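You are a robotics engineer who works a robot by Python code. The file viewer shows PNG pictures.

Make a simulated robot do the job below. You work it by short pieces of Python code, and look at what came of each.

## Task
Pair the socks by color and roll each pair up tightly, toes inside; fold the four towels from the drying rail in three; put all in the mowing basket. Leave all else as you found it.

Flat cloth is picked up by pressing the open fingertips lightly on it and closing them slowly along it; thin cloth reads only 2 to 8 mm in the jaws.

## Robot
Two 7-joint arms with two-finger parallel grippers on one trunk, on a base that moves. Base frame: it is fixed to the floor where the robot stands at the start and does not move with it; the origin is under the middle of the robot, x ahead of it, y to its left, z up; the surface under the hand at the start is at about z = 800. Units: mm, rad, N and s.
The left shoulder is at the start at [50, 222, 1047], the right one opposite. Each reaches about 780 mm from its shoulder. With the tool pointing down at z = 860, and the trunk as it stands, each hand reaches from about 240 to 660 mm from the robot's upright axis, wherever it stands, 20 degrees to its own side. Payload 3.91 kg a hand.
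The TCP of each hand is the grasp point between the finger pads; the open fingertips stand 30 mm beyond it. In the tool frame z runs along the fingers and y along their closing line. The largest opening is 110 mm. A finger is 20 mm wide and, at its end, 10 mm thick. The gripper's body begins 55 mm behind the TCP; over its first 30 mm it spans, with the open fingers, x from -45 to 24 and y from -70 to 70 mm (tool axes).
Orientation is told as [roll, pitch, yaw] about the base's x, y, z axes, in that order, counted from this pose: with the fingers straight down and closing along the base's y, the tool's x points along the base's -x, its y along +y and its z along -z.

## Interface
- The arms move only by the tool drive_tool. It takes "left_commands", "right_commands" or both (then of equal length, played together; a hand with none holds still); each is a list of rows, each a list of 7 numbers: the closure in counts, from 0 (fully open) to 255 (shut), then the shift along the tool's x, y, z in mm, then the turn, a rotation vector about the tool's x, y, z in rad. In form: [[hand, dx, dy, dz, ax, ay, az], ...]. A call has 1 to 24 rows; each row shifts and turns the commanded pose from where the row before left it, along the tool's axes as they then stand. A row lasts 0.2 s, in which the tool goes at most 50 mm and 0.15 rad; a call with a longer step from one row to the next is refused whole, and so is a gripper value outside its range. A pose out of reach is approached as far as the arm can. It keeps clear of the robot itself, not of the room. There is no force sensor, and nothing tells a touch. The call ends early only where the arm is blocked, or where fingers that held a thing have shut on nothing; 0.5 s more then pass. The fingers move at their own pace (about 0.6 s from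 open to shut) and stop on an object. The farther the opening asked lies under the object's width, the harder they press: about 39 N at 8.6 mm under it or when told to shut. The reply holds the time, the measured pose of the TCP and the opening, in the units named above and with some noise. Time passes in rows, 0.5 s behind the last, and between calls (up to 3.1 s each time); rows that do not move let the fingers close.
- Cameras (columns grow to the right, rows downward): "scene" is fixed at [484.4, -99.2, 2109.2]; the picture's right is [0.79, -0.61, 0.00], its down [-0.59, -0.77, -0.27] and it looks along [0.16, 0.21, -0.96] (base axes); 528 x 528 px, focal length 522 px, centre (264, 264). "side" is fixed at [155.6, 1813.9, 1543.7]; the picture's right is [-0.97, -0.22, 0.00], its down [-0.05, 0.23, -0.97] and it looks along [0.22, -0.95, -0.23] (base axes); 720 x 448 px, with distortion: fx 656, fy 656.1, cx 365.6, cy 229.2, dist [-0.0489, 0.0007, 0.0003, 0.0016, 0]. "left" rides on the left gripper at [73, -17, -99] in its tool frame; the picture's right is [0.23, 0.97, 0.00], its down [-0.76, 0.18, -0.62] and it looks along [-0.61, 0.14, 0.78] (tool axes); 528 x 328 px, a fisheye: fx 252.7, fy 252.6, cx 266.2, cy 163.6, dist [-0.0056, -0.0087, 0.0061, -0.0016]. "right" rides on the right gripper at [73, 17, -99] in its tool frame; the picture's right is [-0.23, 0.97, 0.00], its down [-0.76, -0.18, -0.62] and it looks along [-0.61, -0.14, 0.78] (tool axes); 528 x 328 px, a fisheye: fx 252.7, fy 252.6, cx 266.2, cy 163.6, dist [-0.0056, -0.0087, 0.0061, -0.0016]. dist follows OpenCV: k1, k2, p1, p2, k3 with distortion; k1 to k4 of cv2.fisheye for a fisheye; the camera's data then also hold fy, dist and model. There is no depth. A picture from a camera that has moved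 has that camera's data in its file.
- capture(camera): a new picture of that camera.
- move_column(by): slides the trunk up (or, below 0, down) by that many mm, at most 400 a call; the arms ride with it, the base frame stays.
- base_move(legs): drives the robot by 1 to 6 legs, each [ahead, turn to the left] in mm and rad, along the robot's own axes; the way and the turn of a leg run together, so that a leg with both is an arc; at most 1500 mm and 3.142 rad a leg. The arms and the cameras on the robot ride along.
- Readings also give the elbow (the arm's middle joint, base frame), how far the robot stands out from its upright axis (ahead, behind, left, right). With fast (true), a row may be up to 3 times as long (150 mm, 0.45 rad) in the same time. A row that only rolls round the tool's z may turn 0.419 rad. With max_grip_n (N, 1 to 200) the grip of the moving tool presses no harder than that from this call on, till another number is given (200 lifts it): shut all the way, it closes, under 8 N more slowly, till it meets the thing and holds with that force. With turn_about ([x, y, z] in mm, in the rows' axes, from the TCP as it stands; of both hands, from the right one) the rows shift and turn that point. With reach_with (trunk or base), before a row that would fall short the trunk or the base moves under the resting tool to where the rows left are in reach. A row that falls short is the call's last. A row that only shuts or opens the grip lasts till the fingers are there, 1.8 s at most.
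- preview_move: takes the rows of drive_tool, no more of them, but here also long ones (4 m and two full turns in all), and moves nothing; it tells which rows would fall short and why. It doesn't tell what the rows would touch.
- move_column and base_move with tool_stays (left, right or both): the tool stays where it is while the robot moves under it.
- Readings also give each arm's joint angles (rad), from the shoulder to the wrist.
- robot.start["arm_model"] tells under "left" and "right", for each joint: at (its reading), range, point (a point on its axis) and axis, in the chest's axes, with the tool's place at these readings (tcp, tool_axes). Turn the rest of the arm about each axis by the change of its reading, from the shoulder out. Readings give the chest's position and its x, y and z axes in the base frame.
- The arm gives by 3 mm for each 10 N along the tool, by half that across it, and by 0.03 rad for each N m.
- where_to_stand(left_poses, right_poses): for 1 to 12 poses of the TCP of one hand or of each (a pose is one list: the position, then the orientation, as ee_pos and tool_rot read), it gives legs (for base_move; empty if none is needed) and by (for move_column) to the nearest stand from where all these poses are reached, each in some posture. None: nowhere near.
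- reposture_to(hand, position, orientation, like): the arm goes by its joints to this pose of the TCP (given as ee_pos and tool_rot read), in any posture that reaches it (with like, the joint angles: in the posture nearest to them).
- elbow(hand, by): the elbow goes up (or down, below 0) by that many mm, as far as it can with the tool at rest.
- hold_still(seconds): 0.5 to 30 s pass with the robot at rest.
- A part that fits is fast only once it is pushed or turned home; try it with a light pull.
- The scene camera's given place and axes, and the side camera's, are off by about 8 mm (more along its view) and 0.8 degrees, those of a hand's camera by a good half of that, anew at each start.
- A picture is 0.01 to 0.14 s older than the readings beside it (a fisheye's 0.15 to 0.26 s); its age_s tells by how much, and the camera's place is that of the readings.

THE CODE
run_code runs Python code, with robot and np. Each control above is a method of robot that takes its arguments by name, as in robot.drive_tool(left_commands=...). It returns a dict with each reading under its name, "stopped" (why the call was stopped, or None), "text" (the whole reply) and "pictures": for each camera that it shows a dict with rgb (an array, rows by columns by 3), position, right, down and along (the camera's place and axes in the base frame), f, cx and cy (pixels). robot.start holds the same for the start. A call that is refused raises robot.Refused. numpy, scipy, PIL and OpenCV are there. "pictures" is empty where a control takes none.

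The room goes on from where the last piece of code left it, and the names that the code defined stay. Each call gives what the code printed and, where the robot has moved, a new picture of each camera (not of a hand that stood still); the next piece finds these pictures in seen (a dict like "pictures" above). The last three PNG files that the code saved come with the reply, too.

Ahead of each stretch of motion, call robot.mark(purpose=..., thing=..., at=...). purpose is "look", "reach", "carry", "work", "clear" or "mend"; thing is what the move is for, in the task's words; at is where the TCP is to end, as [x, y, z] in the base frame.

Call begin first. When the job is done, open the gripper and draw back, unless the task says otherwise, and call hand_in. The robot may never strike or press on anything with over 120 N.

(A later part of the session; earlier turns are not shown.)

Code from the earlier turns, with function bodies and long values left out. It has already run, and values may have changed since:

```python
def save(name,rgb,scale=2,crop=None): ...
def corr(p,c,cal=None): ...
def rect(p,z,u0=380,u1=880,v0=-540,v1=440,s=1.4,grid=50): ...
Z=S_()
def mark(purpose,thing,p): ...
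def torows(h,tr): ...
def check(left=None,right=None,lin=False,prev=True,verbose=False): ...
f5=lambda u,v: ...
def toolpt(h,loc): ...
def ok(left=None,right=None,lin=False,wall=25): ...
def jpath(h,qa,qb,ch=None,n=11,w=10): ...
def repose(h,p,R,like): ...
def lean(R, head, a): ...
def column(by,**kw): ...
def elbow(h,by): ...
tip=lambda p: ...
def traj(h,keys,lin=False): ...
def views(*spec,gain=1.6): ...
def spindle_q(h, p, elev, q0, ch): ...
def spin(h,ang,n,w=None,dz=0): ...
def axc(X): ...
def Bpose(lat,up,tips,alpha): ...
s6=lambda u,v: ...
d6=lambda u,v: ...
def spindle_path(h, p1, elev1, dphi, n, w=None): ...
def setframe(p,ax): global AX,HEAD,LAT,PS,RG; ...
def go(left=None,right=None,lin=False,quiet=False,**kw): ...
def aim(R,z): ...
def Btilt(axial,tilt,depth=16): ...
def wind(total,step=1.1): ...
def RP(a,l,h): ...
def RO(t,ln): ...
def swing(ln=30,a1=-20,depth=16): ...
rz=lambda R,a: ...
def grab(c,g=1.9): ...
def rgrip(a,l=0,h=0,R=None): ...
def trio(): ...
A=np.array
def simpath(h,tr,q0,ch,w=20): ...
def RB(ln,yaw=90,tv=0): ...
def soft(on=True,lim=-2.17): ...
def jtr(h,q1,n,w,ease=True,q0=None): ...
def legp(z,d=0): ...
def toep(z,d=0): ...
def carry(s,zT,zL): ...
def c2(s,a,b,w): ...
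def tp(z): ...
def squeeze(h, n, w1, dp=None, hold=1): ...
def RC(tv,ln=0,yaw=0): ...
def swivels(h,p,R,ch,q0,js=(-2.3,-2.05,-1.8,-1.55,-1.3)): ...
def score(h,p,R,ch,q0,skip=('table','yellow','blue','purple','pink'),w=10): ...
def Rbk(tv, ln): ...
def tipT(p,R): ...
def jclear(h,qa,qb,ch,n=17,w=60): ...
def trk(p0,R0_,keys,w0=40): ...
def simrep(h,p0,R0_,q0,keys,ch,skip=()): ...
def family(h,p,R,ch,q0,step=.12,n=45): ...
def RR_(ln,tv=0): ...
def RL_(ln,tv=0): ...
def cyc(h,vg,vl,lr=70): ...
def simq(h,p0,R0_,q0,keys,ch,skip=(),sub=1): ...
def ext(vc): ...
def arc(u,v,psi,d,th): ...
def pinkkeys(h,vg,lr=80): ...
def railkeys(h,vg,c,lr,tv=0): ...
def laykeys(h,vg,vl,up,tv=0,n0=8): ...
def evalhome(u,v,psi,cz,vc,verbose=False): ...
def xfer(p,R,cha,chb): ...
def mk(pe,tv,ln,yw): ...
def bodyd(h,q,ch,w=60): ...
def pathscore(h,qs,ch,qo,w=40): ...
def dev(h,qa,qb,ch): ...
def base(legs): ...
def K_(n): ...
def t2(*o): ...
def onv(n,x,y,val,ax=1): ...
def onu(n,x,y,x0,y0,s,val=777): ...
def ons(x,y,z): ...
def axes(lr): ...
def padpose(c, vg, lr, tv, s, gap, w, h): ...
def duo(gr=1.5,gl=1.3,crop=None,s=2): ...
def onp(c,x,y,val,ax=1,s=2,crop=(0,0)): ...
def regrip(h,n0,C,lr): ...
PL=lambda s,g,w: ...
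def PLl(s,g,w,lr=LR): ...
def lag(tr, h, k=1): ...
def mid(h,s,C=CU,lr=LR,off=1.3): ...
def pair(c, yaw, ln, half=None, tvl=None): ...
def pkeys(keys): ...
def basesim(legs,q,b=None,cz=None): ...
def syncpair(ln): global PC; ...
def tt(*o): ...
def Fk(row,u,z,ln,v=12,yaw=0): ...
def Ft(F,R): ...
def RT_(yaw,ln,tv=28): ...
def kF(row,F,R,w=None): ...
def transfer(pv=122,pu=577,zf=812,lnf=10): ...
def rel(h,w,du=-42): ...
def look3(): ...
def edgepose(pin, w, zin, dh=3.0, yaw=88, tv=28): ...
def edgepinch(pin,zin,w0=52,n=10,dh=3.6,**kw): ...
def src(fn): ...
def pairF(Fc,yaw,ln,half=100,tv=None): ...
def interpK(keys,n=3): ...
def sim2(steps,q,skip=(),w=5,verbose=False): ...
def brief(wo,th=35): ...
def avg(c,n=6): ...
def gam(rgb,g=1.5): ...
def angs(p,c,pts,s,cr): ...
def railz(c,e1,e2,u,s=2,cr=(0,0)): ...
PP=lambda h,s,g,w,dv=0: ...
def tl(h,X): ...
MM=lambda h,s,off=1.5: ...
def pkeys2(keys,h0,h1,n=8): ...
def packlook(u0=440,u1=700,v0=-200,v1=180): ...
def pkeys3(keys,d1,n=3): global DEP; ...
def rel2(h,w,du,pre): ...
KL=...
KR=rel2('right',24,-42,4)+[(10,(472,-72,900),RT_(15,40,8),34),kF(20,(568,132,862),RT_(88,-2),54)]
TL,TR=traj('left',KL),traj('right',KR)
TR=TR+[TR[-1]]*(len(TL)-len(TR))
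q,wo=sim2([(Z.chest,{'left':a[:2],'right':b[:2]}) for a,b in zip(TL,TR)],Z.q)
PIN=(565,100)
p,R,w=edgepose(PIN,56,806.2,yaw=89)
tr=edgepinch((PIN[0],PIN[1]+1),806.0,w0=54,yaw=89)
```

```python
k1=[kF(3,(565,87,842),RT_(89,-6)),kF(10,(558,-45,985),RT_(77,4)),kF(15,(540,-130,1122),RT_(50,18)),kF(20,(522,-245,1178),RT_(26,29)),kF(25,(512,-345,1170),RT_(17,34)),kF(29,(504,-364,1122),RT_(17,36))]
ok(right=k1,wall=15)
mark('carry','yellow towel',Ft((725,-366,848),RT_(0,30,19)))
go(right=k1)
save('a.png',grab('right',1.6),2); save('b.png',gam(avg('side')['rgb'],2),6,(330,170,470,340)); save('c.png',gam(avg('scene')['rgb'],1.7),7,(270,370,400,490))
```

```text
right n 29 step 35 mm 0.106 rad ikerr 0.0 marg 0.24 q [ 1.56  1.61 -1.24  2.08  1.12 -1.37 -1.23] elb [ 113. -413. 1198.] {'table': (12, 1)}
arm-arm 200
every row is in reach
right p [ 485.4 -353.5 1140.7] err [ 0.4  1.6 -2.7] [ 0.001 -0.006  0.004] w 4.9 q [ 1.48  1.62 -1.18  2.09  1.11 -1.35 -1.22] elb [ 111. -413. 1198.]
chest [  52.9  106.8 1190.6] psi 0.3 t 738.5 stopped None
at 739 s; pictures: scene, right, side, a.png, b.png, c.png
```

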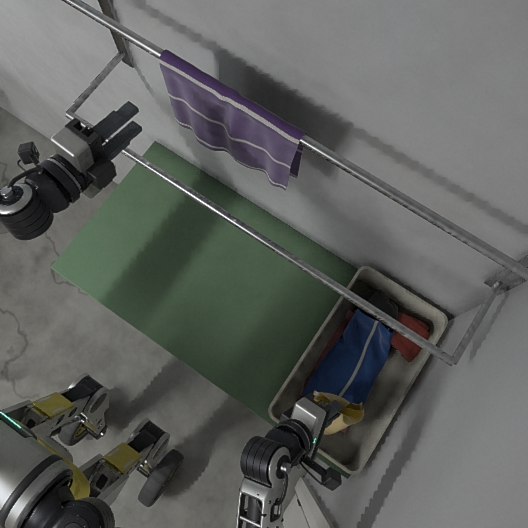

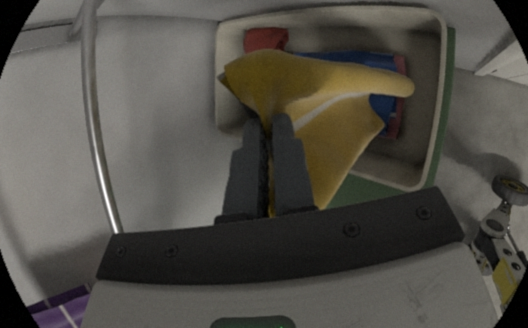

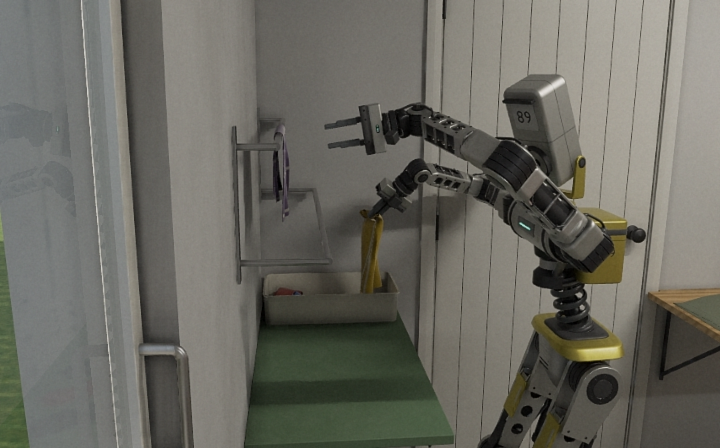

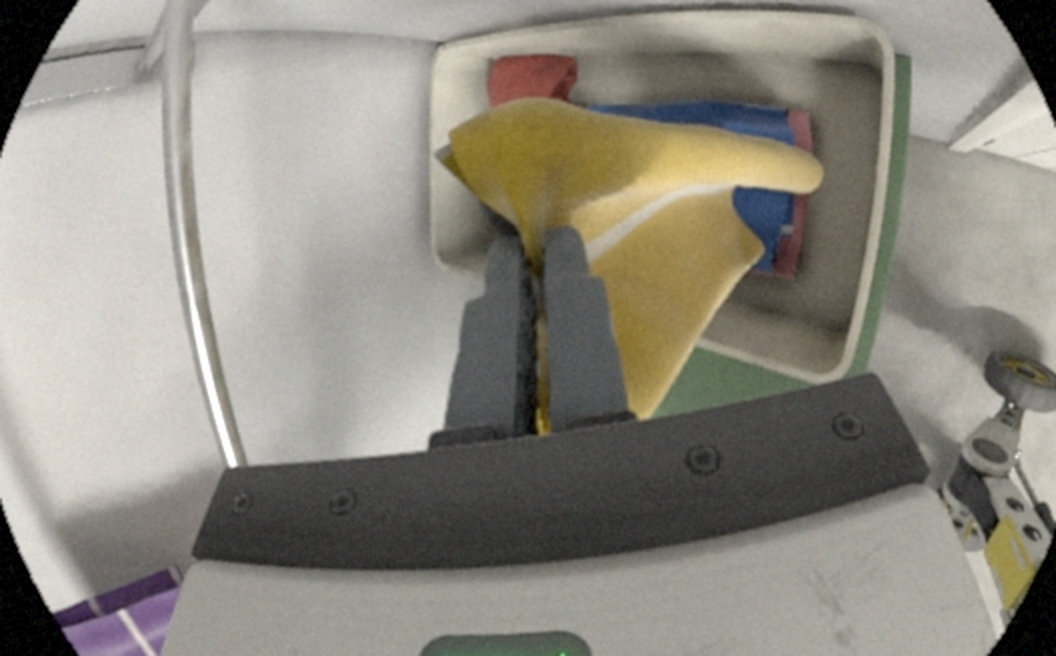

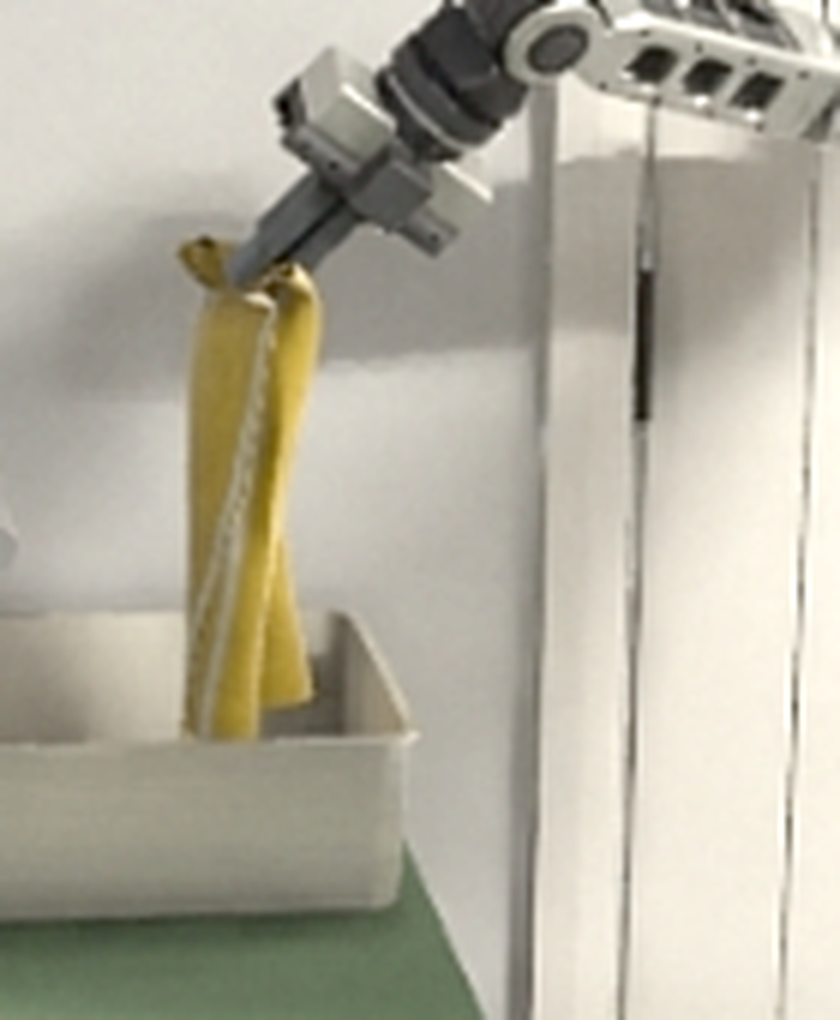

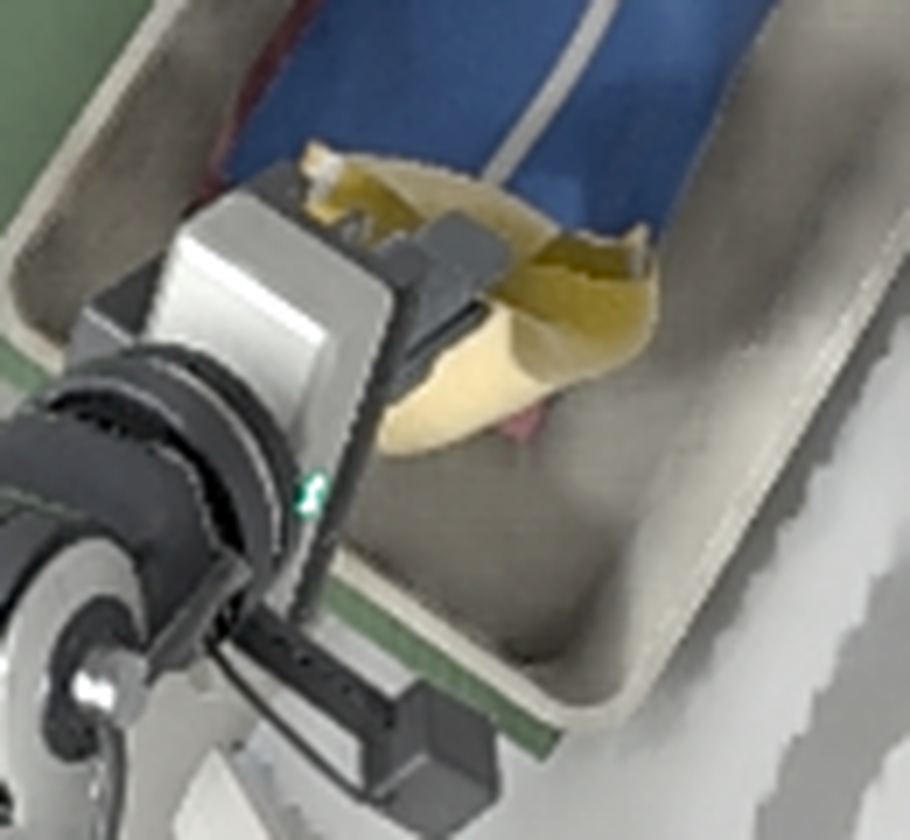

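```python
ka=[kF(2,(490,-364,1108),RT_(20,39)),kF(6,(454,-363,1100),RT_(16,42)),kF(7,(453,-363,1098),RT_(16,42))]
k=[kF(2,(470,-363,1089),RT_(20,42)),kF(4,(495,-364,1074),RT_(22,41)),kF(8,(555,-365,1026),RT_(20,38)),kF(12,(616,-366,961),RT_(12,33))]
ok(right=ka,wall=15); go(right=ka,quiet=True)
ok(right=k,wall=15); go(right=k)
save('a.png',grab('right',1.7),2); save('c.png',gam(avg('scene')['rgb'],1.7),6,(260,320,420,490))
```

```text
right n 7 step 12 mm 0.037 rad ikerr 0.0 marg 0.20 q [ 1.45  1.88 -1.27  2.31  1.06 -1.13 -1.1 ] elb [  33. -405. 1205.] {}
arm-arm 415
every row is in reach
right n 12 step 26 mm 0.041 rad ikerr 0.0 marg 0.23 q [ 1.35  1.22 -1.5   1.64  0.8  -1.09 -0.98] elb [ 224. -387. 1165.] {}
arm-arm 430
every row is in reach
right p [ 599.6 -354.6  980.6] err [ 0.7  0.6 -2.6] [-0.003 -0.005  0.002] w 4.9 q [ 1.34  1.22 -1.5   1.64  0.78 -1.08 -0.97] elb [ 224. -386. 1165.]
chest [  52.7  106.7 1191.9] psi 0.3 t 743.7 stopped None
at 744 s; pictures: scene, right, side, a.png, c.png
```

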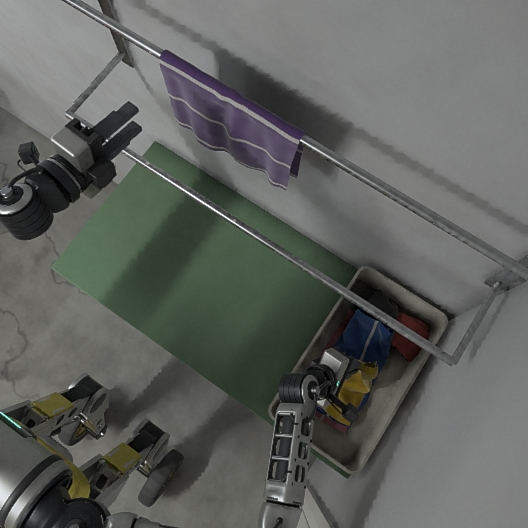

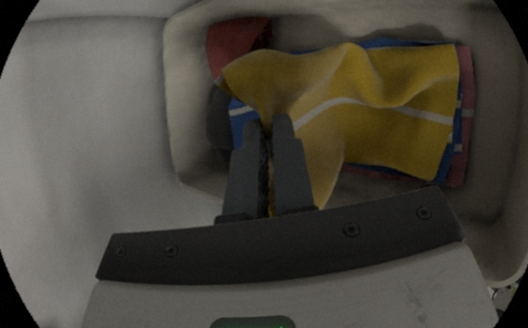

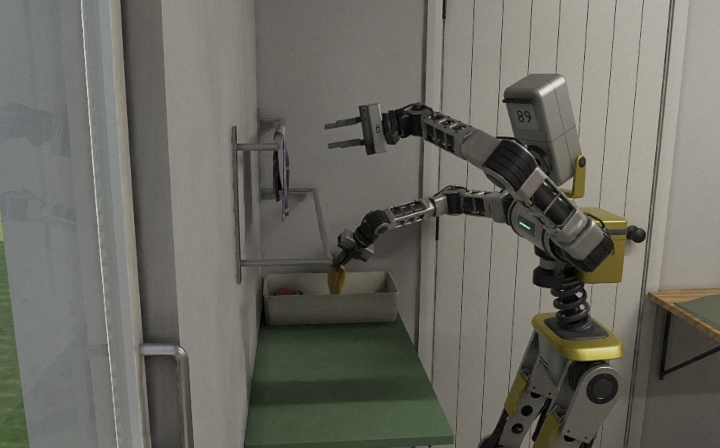

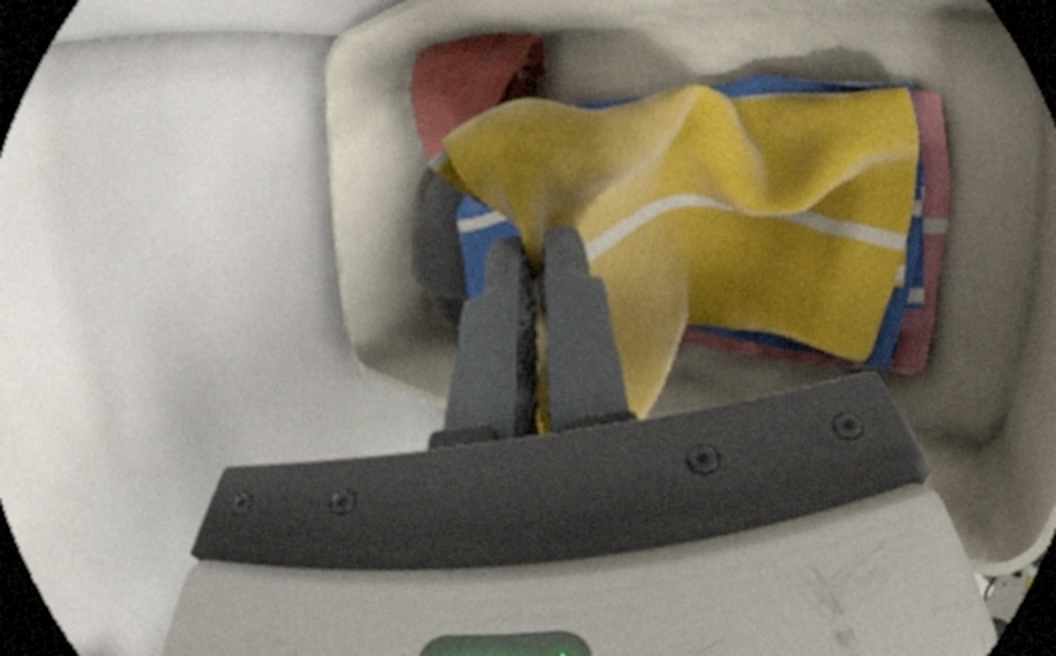

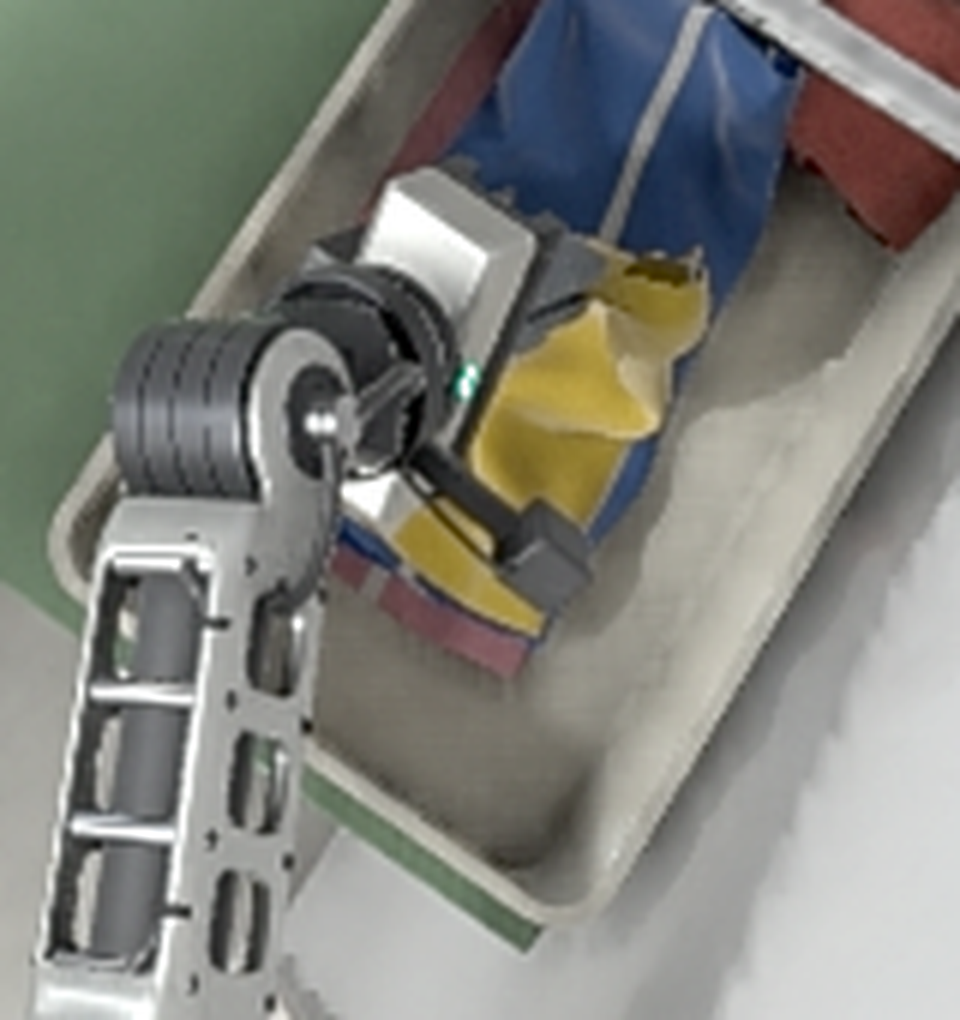

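```python
k=[kF(3,(590,-366,1005),RT_(16,35)),kF(6,(556,-364,1046),RT_(18,37))]
ok(right=k,wall=15); mark('mend','yellow towel',k[-1][1]); go(right=k)
save('a.png',grab('right',1.7),2); save('c.png',gam(avg('scene')['rgb'],1.7),6,(260,320,420,490)); save('b.png',gam(avg('side')['rgb'],2),8,(320,200,420,310))
```

```text
right n 6 step 20 mm 0.026 rad ikerr 0.0 marg 0.56 q [ 1.45  1.5  -1.42  1.95  0.94 -1.12 -1.12] elb [ 146. -411. 1190.] {}
arm-arm 420
every row is in reach
right p [ 537.  -353.9 1065.1] err [ 0.5  1.7 -2.1] [-0.009 -0.    -0.002] w 4.9 q [ 1.42  1.5  -1.4   1.96  0.92 -1.13 -1.11] elb [ 147. -411. 1189.]
chest [  53.   106.7 1191.9] psi 0.3 t 745.5 stopped None
at 746 s; pictures: scene, right, side, a.png, c.png, b.png
```

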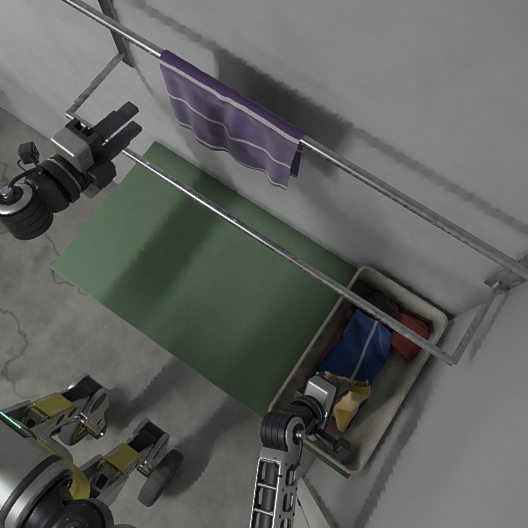

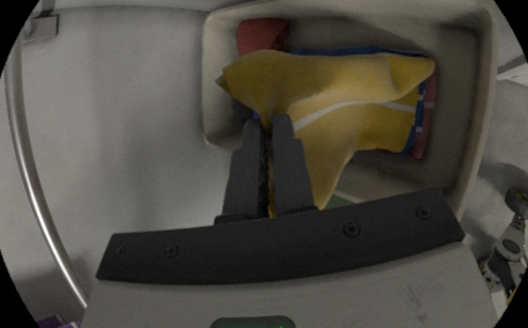

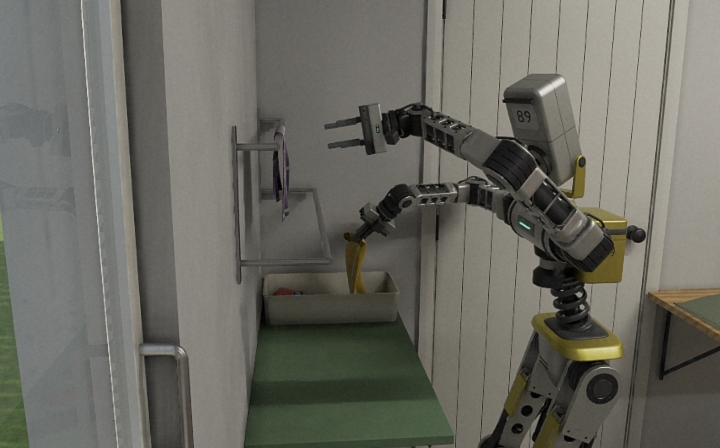

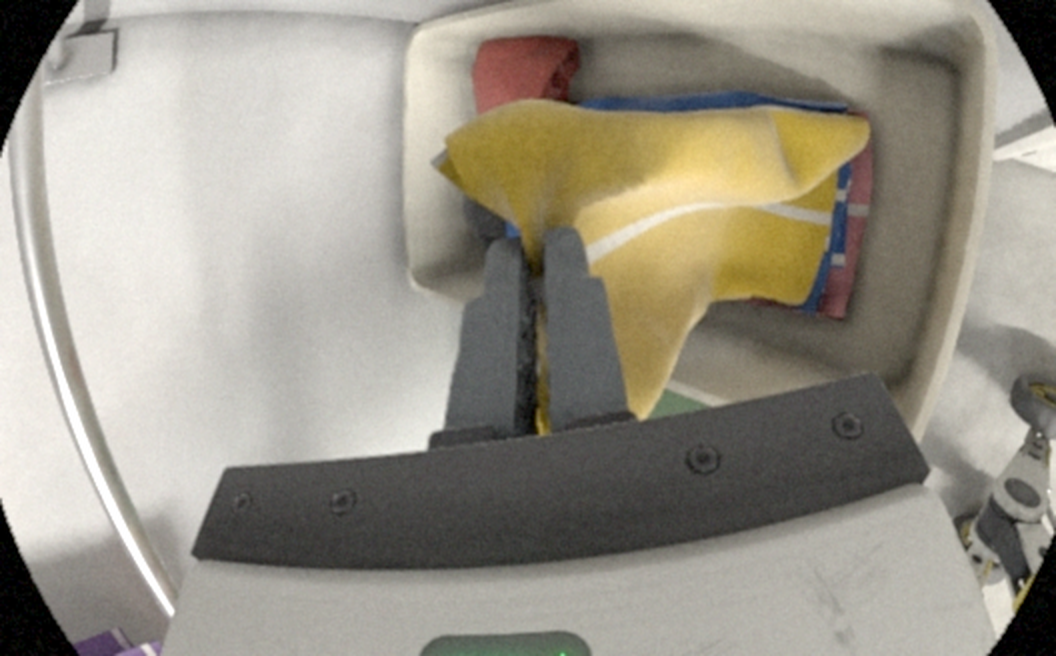

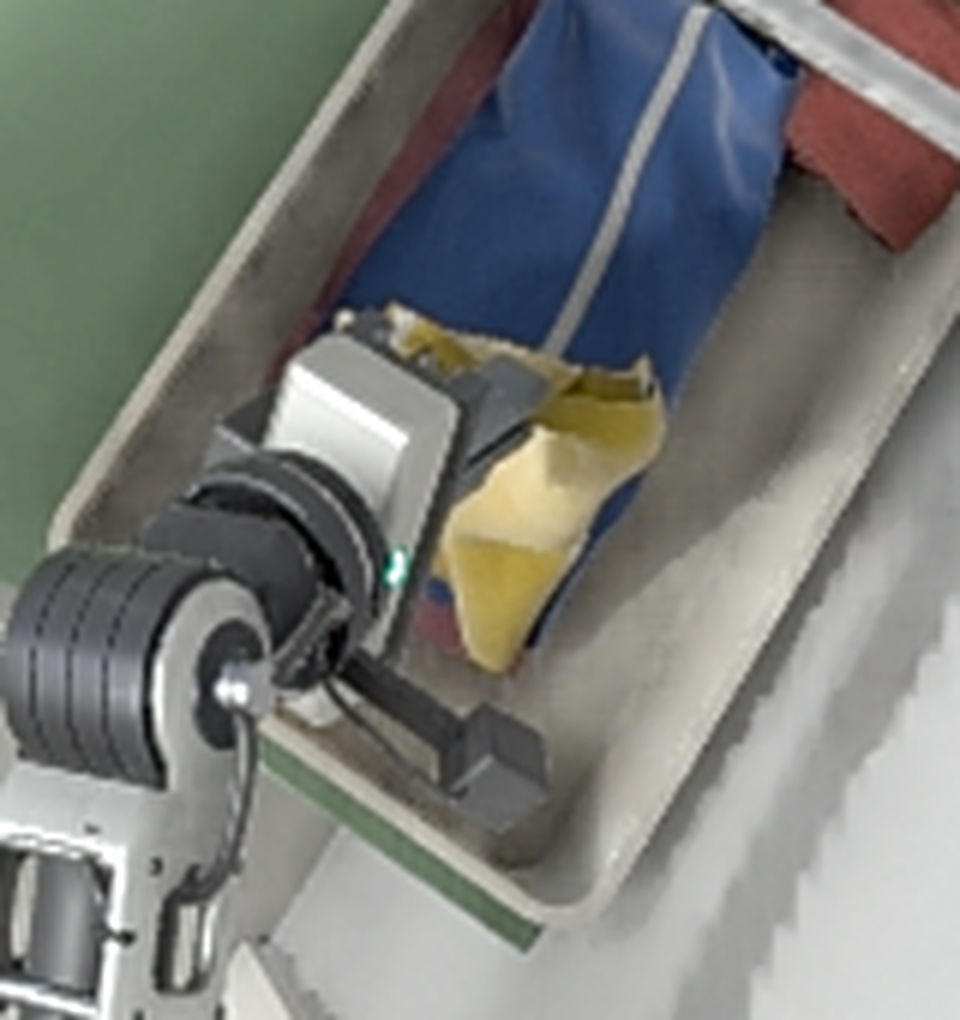

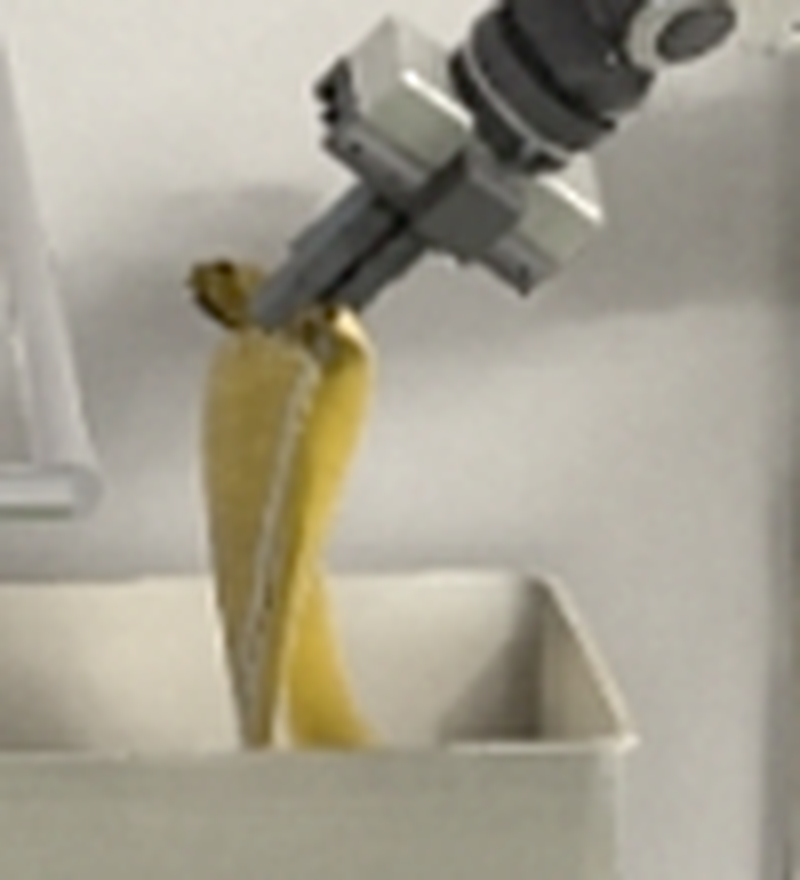

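```python
ka=[kF(4,(505,-376,1106),RT_(28,39)),kF(8,(462,-382,1106),RT_(34,41)),kF(9,(460,-382,1102),RT_(34,41))]
k=[kF(2,(472,-382,1088),RT_(36,41)),kF(4,(494,-381,1068),RT_(36,40)),kF(8,(548,-378,1016),RT_(32,37))]
ok(right=ka,wall=15); go(right=ka)
save('a.png',grab('right',1.7),2); save('c.png',gam(avg('scene')['rgb'],1.7),6,(260,320,420,490)); save('b.png',gam(avg('side')['rgb'],2),8,(320,200,420,310))
```

```text
right n 9 step 25 mm 0.044 rad ikerr 0.1 marg 0.40 q [ 1.54  1.95 -1.34  2.12  1.43 -0.93 -1.73] elb [  14. -399. 1199.] {}
arm-arm 428
every row is in reach
right p [ 438.  -378.8 1119.4] err [ 0.2  1.3 -2.6] [-0.002 -0.007 -0.004] w 4.9 q [ 1.58  1.95 -1.38  2.13  1.41 -0.93 -1.72] elb [  14. -400. 1194.]
chest [  53.   106.7 1191.5] psi 0.3 t 747.9 stopped None
at 749 s; pictures: scene, right, side, a.png, c.png, b.png
```

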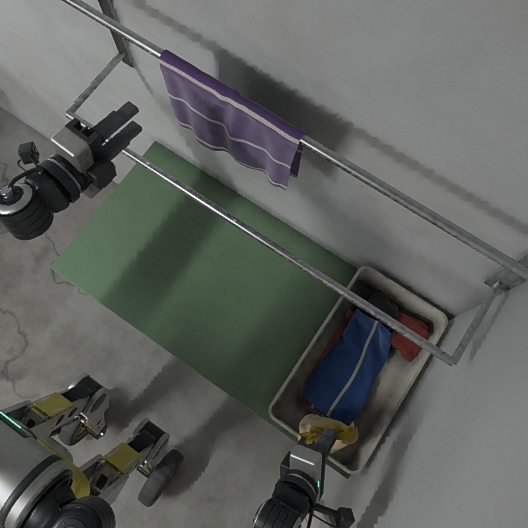

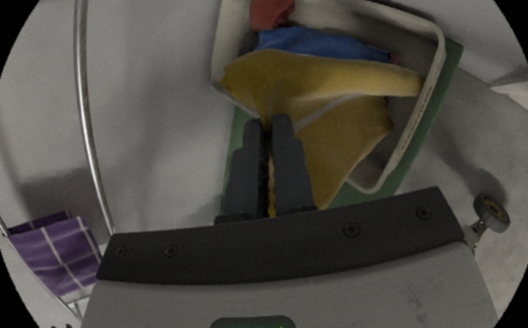

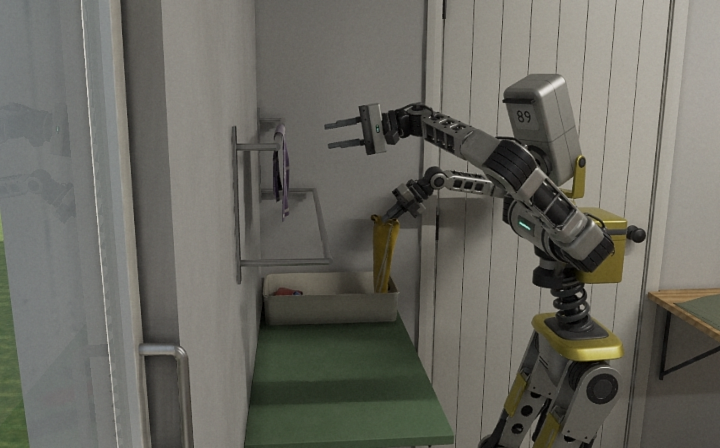

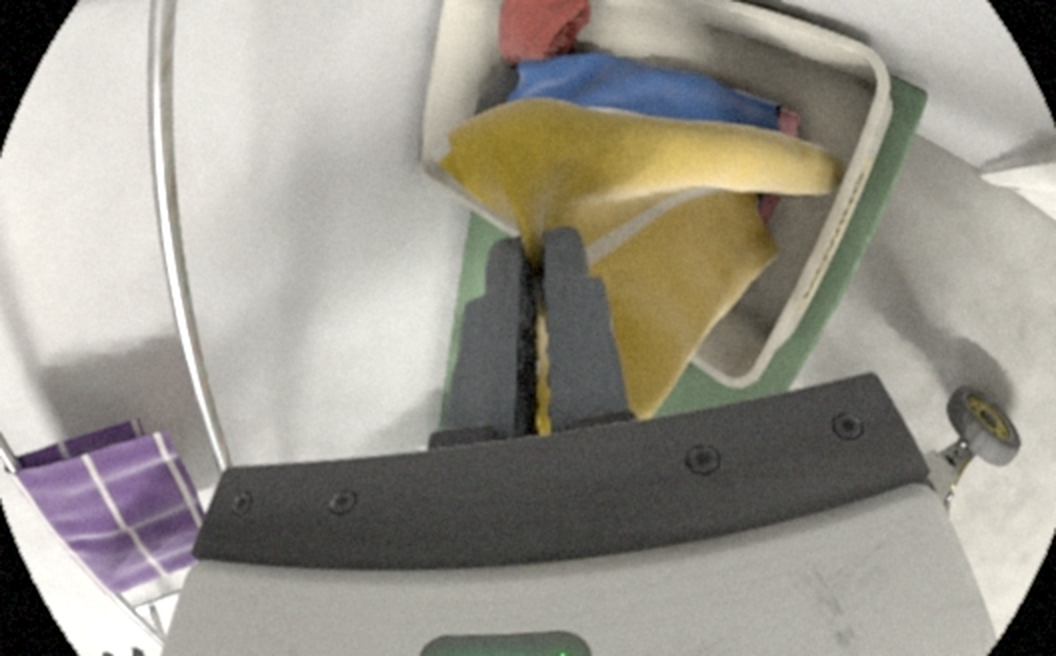

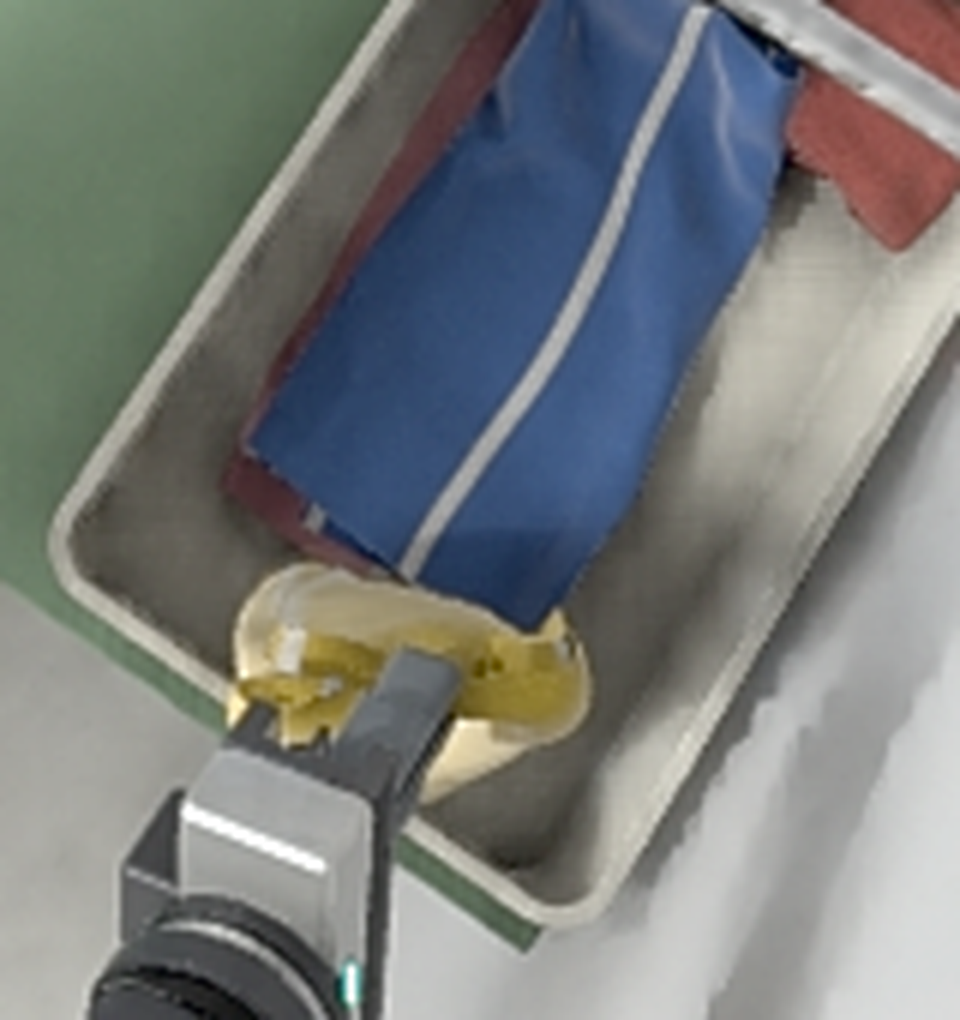

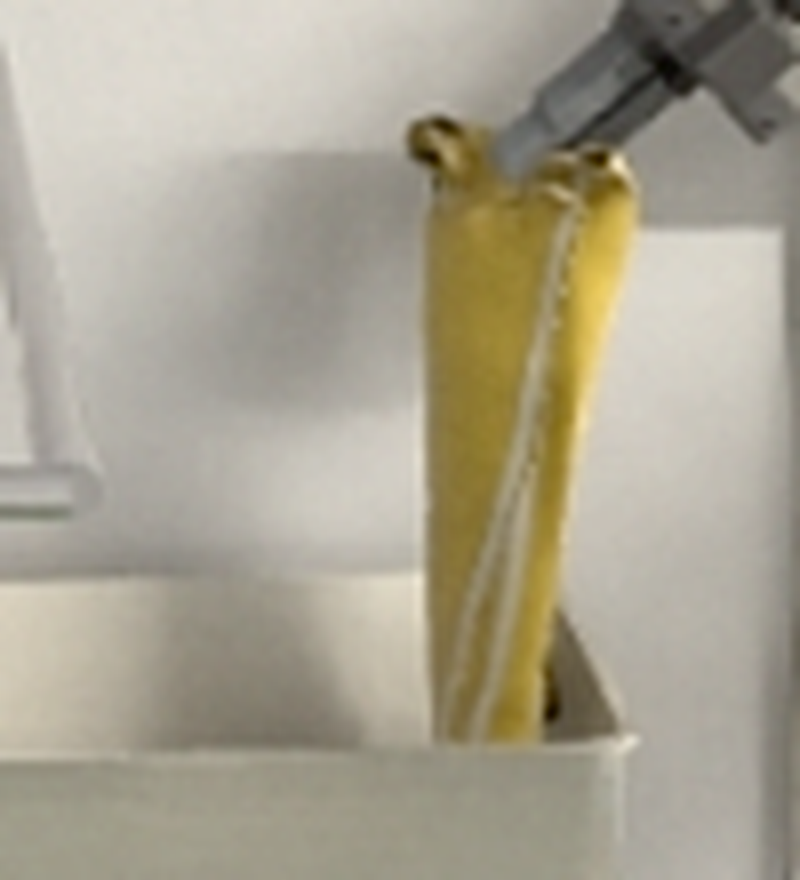

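```python
k=[kF(2,(472,-382,1086),RT_(36,41)),kF(4,(494,-381,1064),RT_(36,40)),kF(8,(548,-378,1010),RT_(30,37)),kF(11,(595,-374,962),RT_(20,34))]
ok(right=k,wall=15); mark('carry','yellow towel',Ft((725,-366,848),RT_(0,30,19))); go(right=k)
save('a.png',grab('right',1.7),2); save('c.png',gam(avg('scene')['rgb'],1.7),6,(260,320,420,490))
```

```text
right n 11 step 26 mm 0.061 rad ikerr 0.0 marg 0.41 q [ 1.41  1.35 -1.61  1.73  0.85 -0.92 -1.1 ] elb [ 188. -401. 1178.] {'rwall': (27, 2)}
arm-arm 456
every row is in reach
right p [ 576.6 -364.7  981. ] err [ 0.3  1.1 -3. ] [-0.001 -0.007  0.002] w 4.9 q [ 1.36  1.35 -1.57  1.73  0.83 -0.92 -1.09] elb [ 187. -401. 1174.]
chest [  52.7  106.7 1191.5] psi 0.3 t 751.9 stopped None
at 752 s; pictures: scene, right, side, a.png, c.png
```

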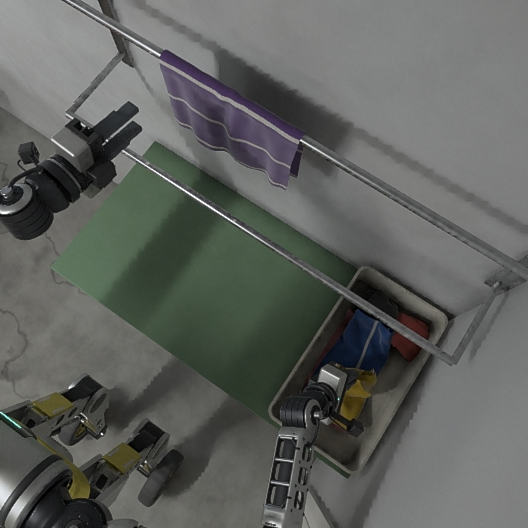

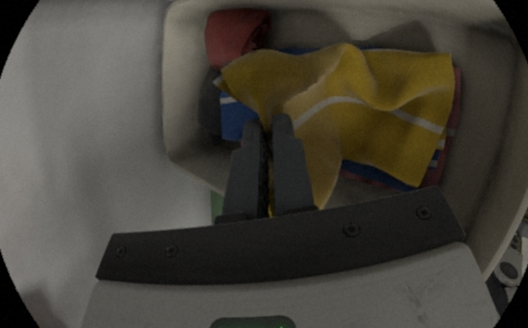

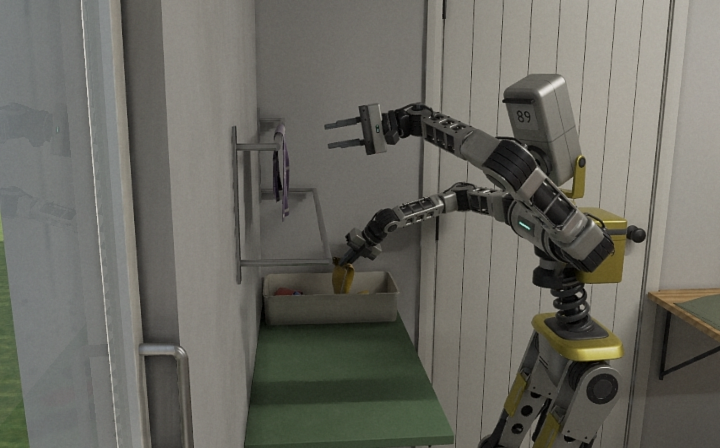

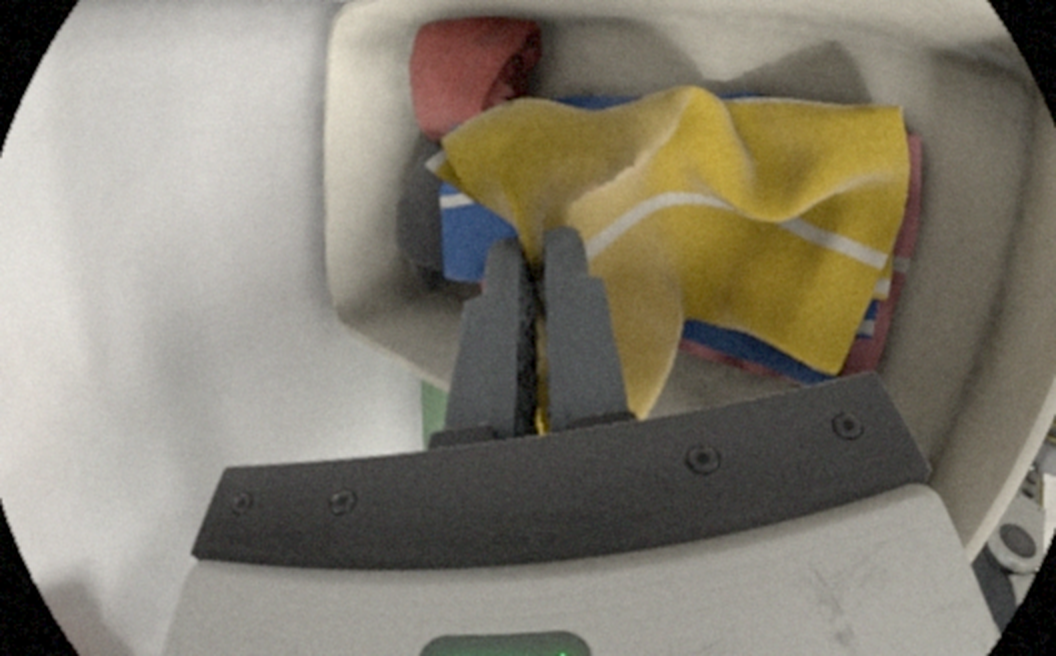

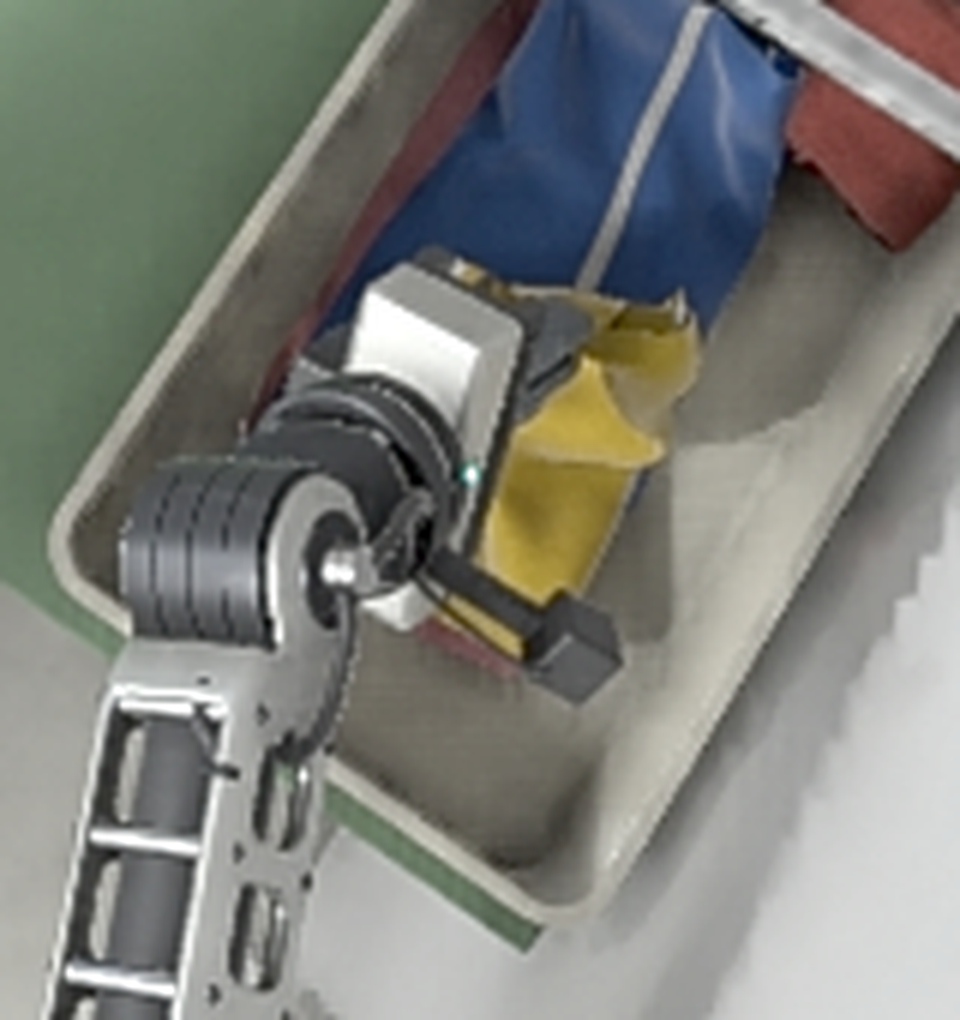

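```python
k=[kF(4,(655,-372,912),RT_(10,31,27),0),kF(8,(700,-370,868),RT_(4,30,23),0),kF(10,(718,-369,853),RT_(2,32,20),0)]
ok(right=k,wall=15); go(right=k)
save('a.png',grab('right',1.7),2); save('c.png',gam(avg('scene',10)['rgb'],1.8),6,(270,290,430,470))
```

```text
right n 10 step 23 mm 0.043 rad ikerr 0.0 marg 0.73 q [ 1.24  0.71 -1.54  0.76  1.01 -0.79 -1.16] elb [ 331. -293. 1116.] {'basket': (28, 10)}
arm-arm 415
every row is in reach
right p [ 704.1 -358.1  874.7] err [ 1.4  1.1 -2.2] [-0.009 -0.005  0.003] w 4.9 q [ 1.24  0.7  -1.56  0.76  1.   -0.77 -1.15] elb [ 332. -292. 1115.]
chest [  53.1  106.9 1191.9] psi 0.3 t 754.4 stopped None
at 754 s; pictures: scene, right, side, a.png, c.png
```

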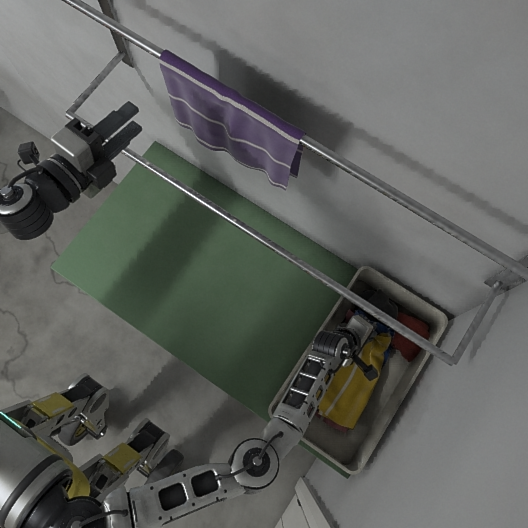

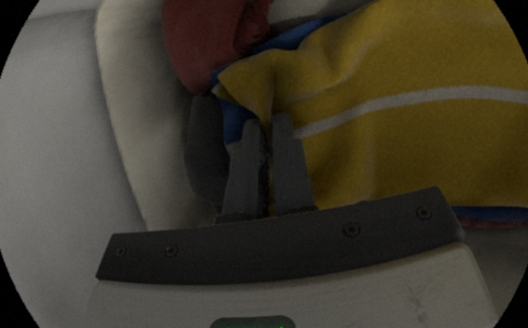

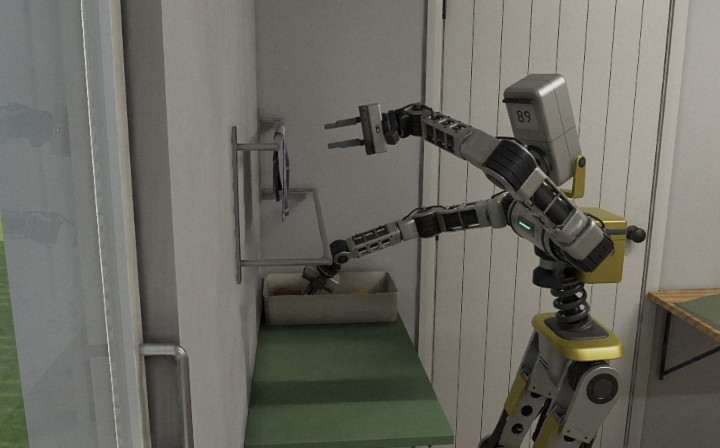

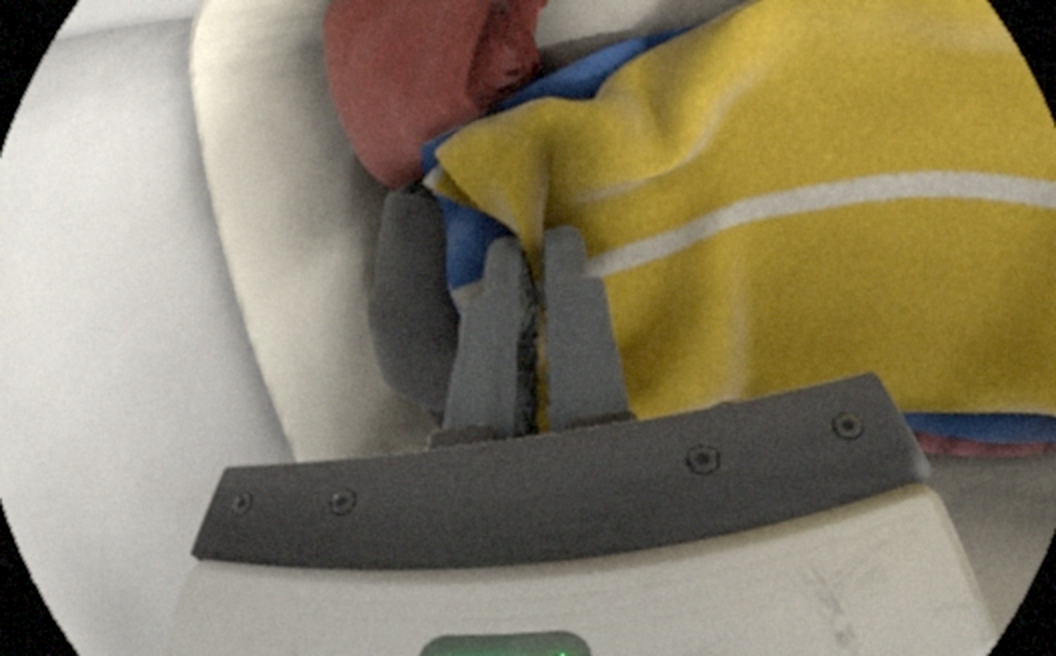

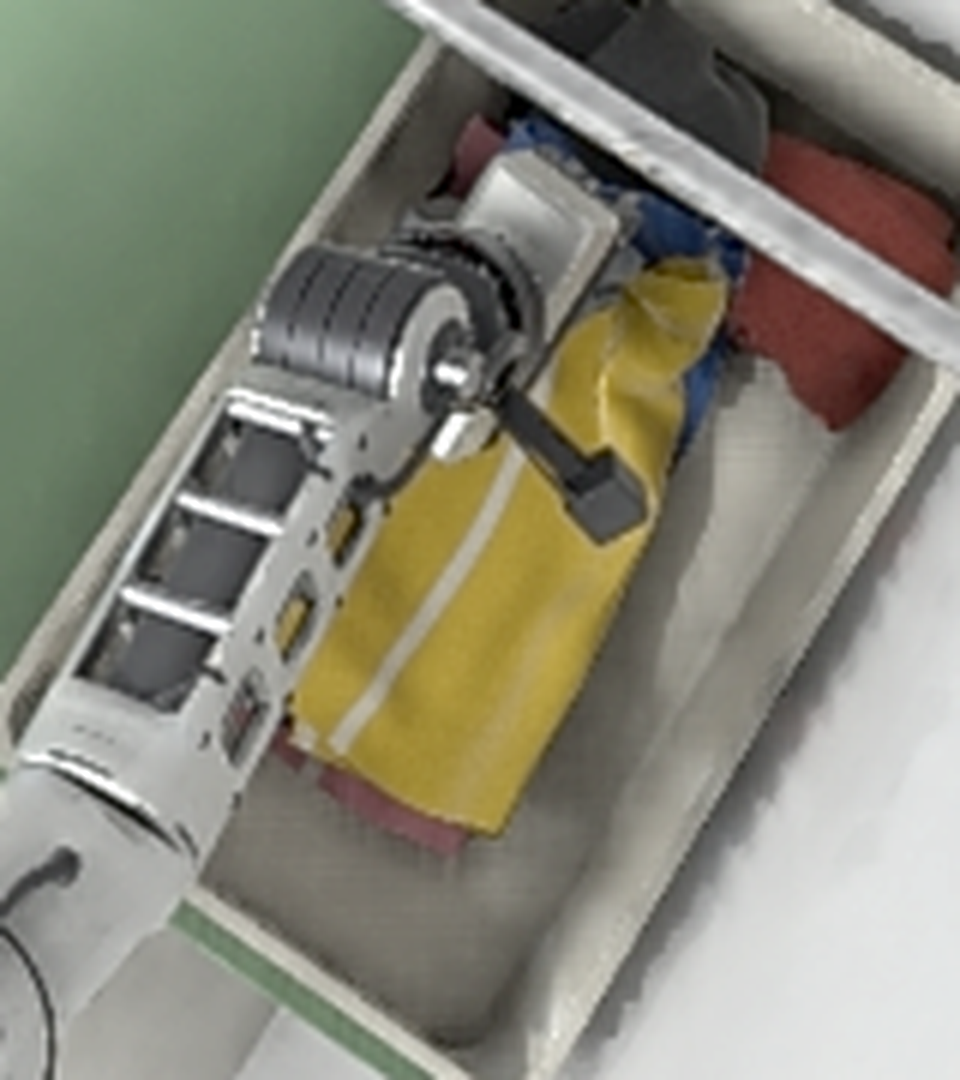

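```python
k=[kF(1,(722,-369,854),RT_(2,34,19),0),kF(3,(727,-369,857),RT_(1,38,17),16),kF(5,(741,-369,863),RT_(0,42,15),27),kF(7,(757,-369,876),RT_(0,44,15),28),kF(9,(745,-366,910),RT_(0,44,14),28)]
tr=traj('right',k); ok(right=tr,wall=15)
mark('clear','yellow towel',k[-1][1]); go(right=tr)
save('a.png',grab('right',1.7),2); save('c.png',gam(avg('scene',10)['rgb'],1.8),6,(270,290,430,470))
print('P',[onp('left',x,y,768,0) for x,y in((596,101),(408,52),(250,21))],'top',onp('left',621,108,778,0))
railz('left',[(611,10),(590,85)],[(647,10),(619,92)],778)
```

```text
right n 9 step 18 mm 0.039 rad ikerr 0.0 marg 0.63 q [ 1.28  0.81 -1.5   0.89  0.99 -0.65 -1.09] elb [ 316. -316. 1131.] {'basket': (29, 2)}
arm-arm 414
every row is in reach
right p [ 726.1 -357.9  929.2] err [ 1.3  0.8 -1.7] [-0.009 -0.004 -0.003] w 27.7 q [ 1.3   0.81 -1.55  0.89  0.99 -0.64 -1.06] elb [ 317. -315. 1133.]
chest [  53.   106.7 1190.5] psi 0.3 t 756.7 stopped None
P [array([ 768. ,  179.7, 1419.6]), array([ 768. ,  181.4, 1328.6]), array([ 768. ,  188.2, 1231.7])] top [ 778.   177.6 1431.7]
left by radius 804.5 1421.8 z at u 1421.6
at 757 s; pictures: scene, right, side, a.png, c.png
```

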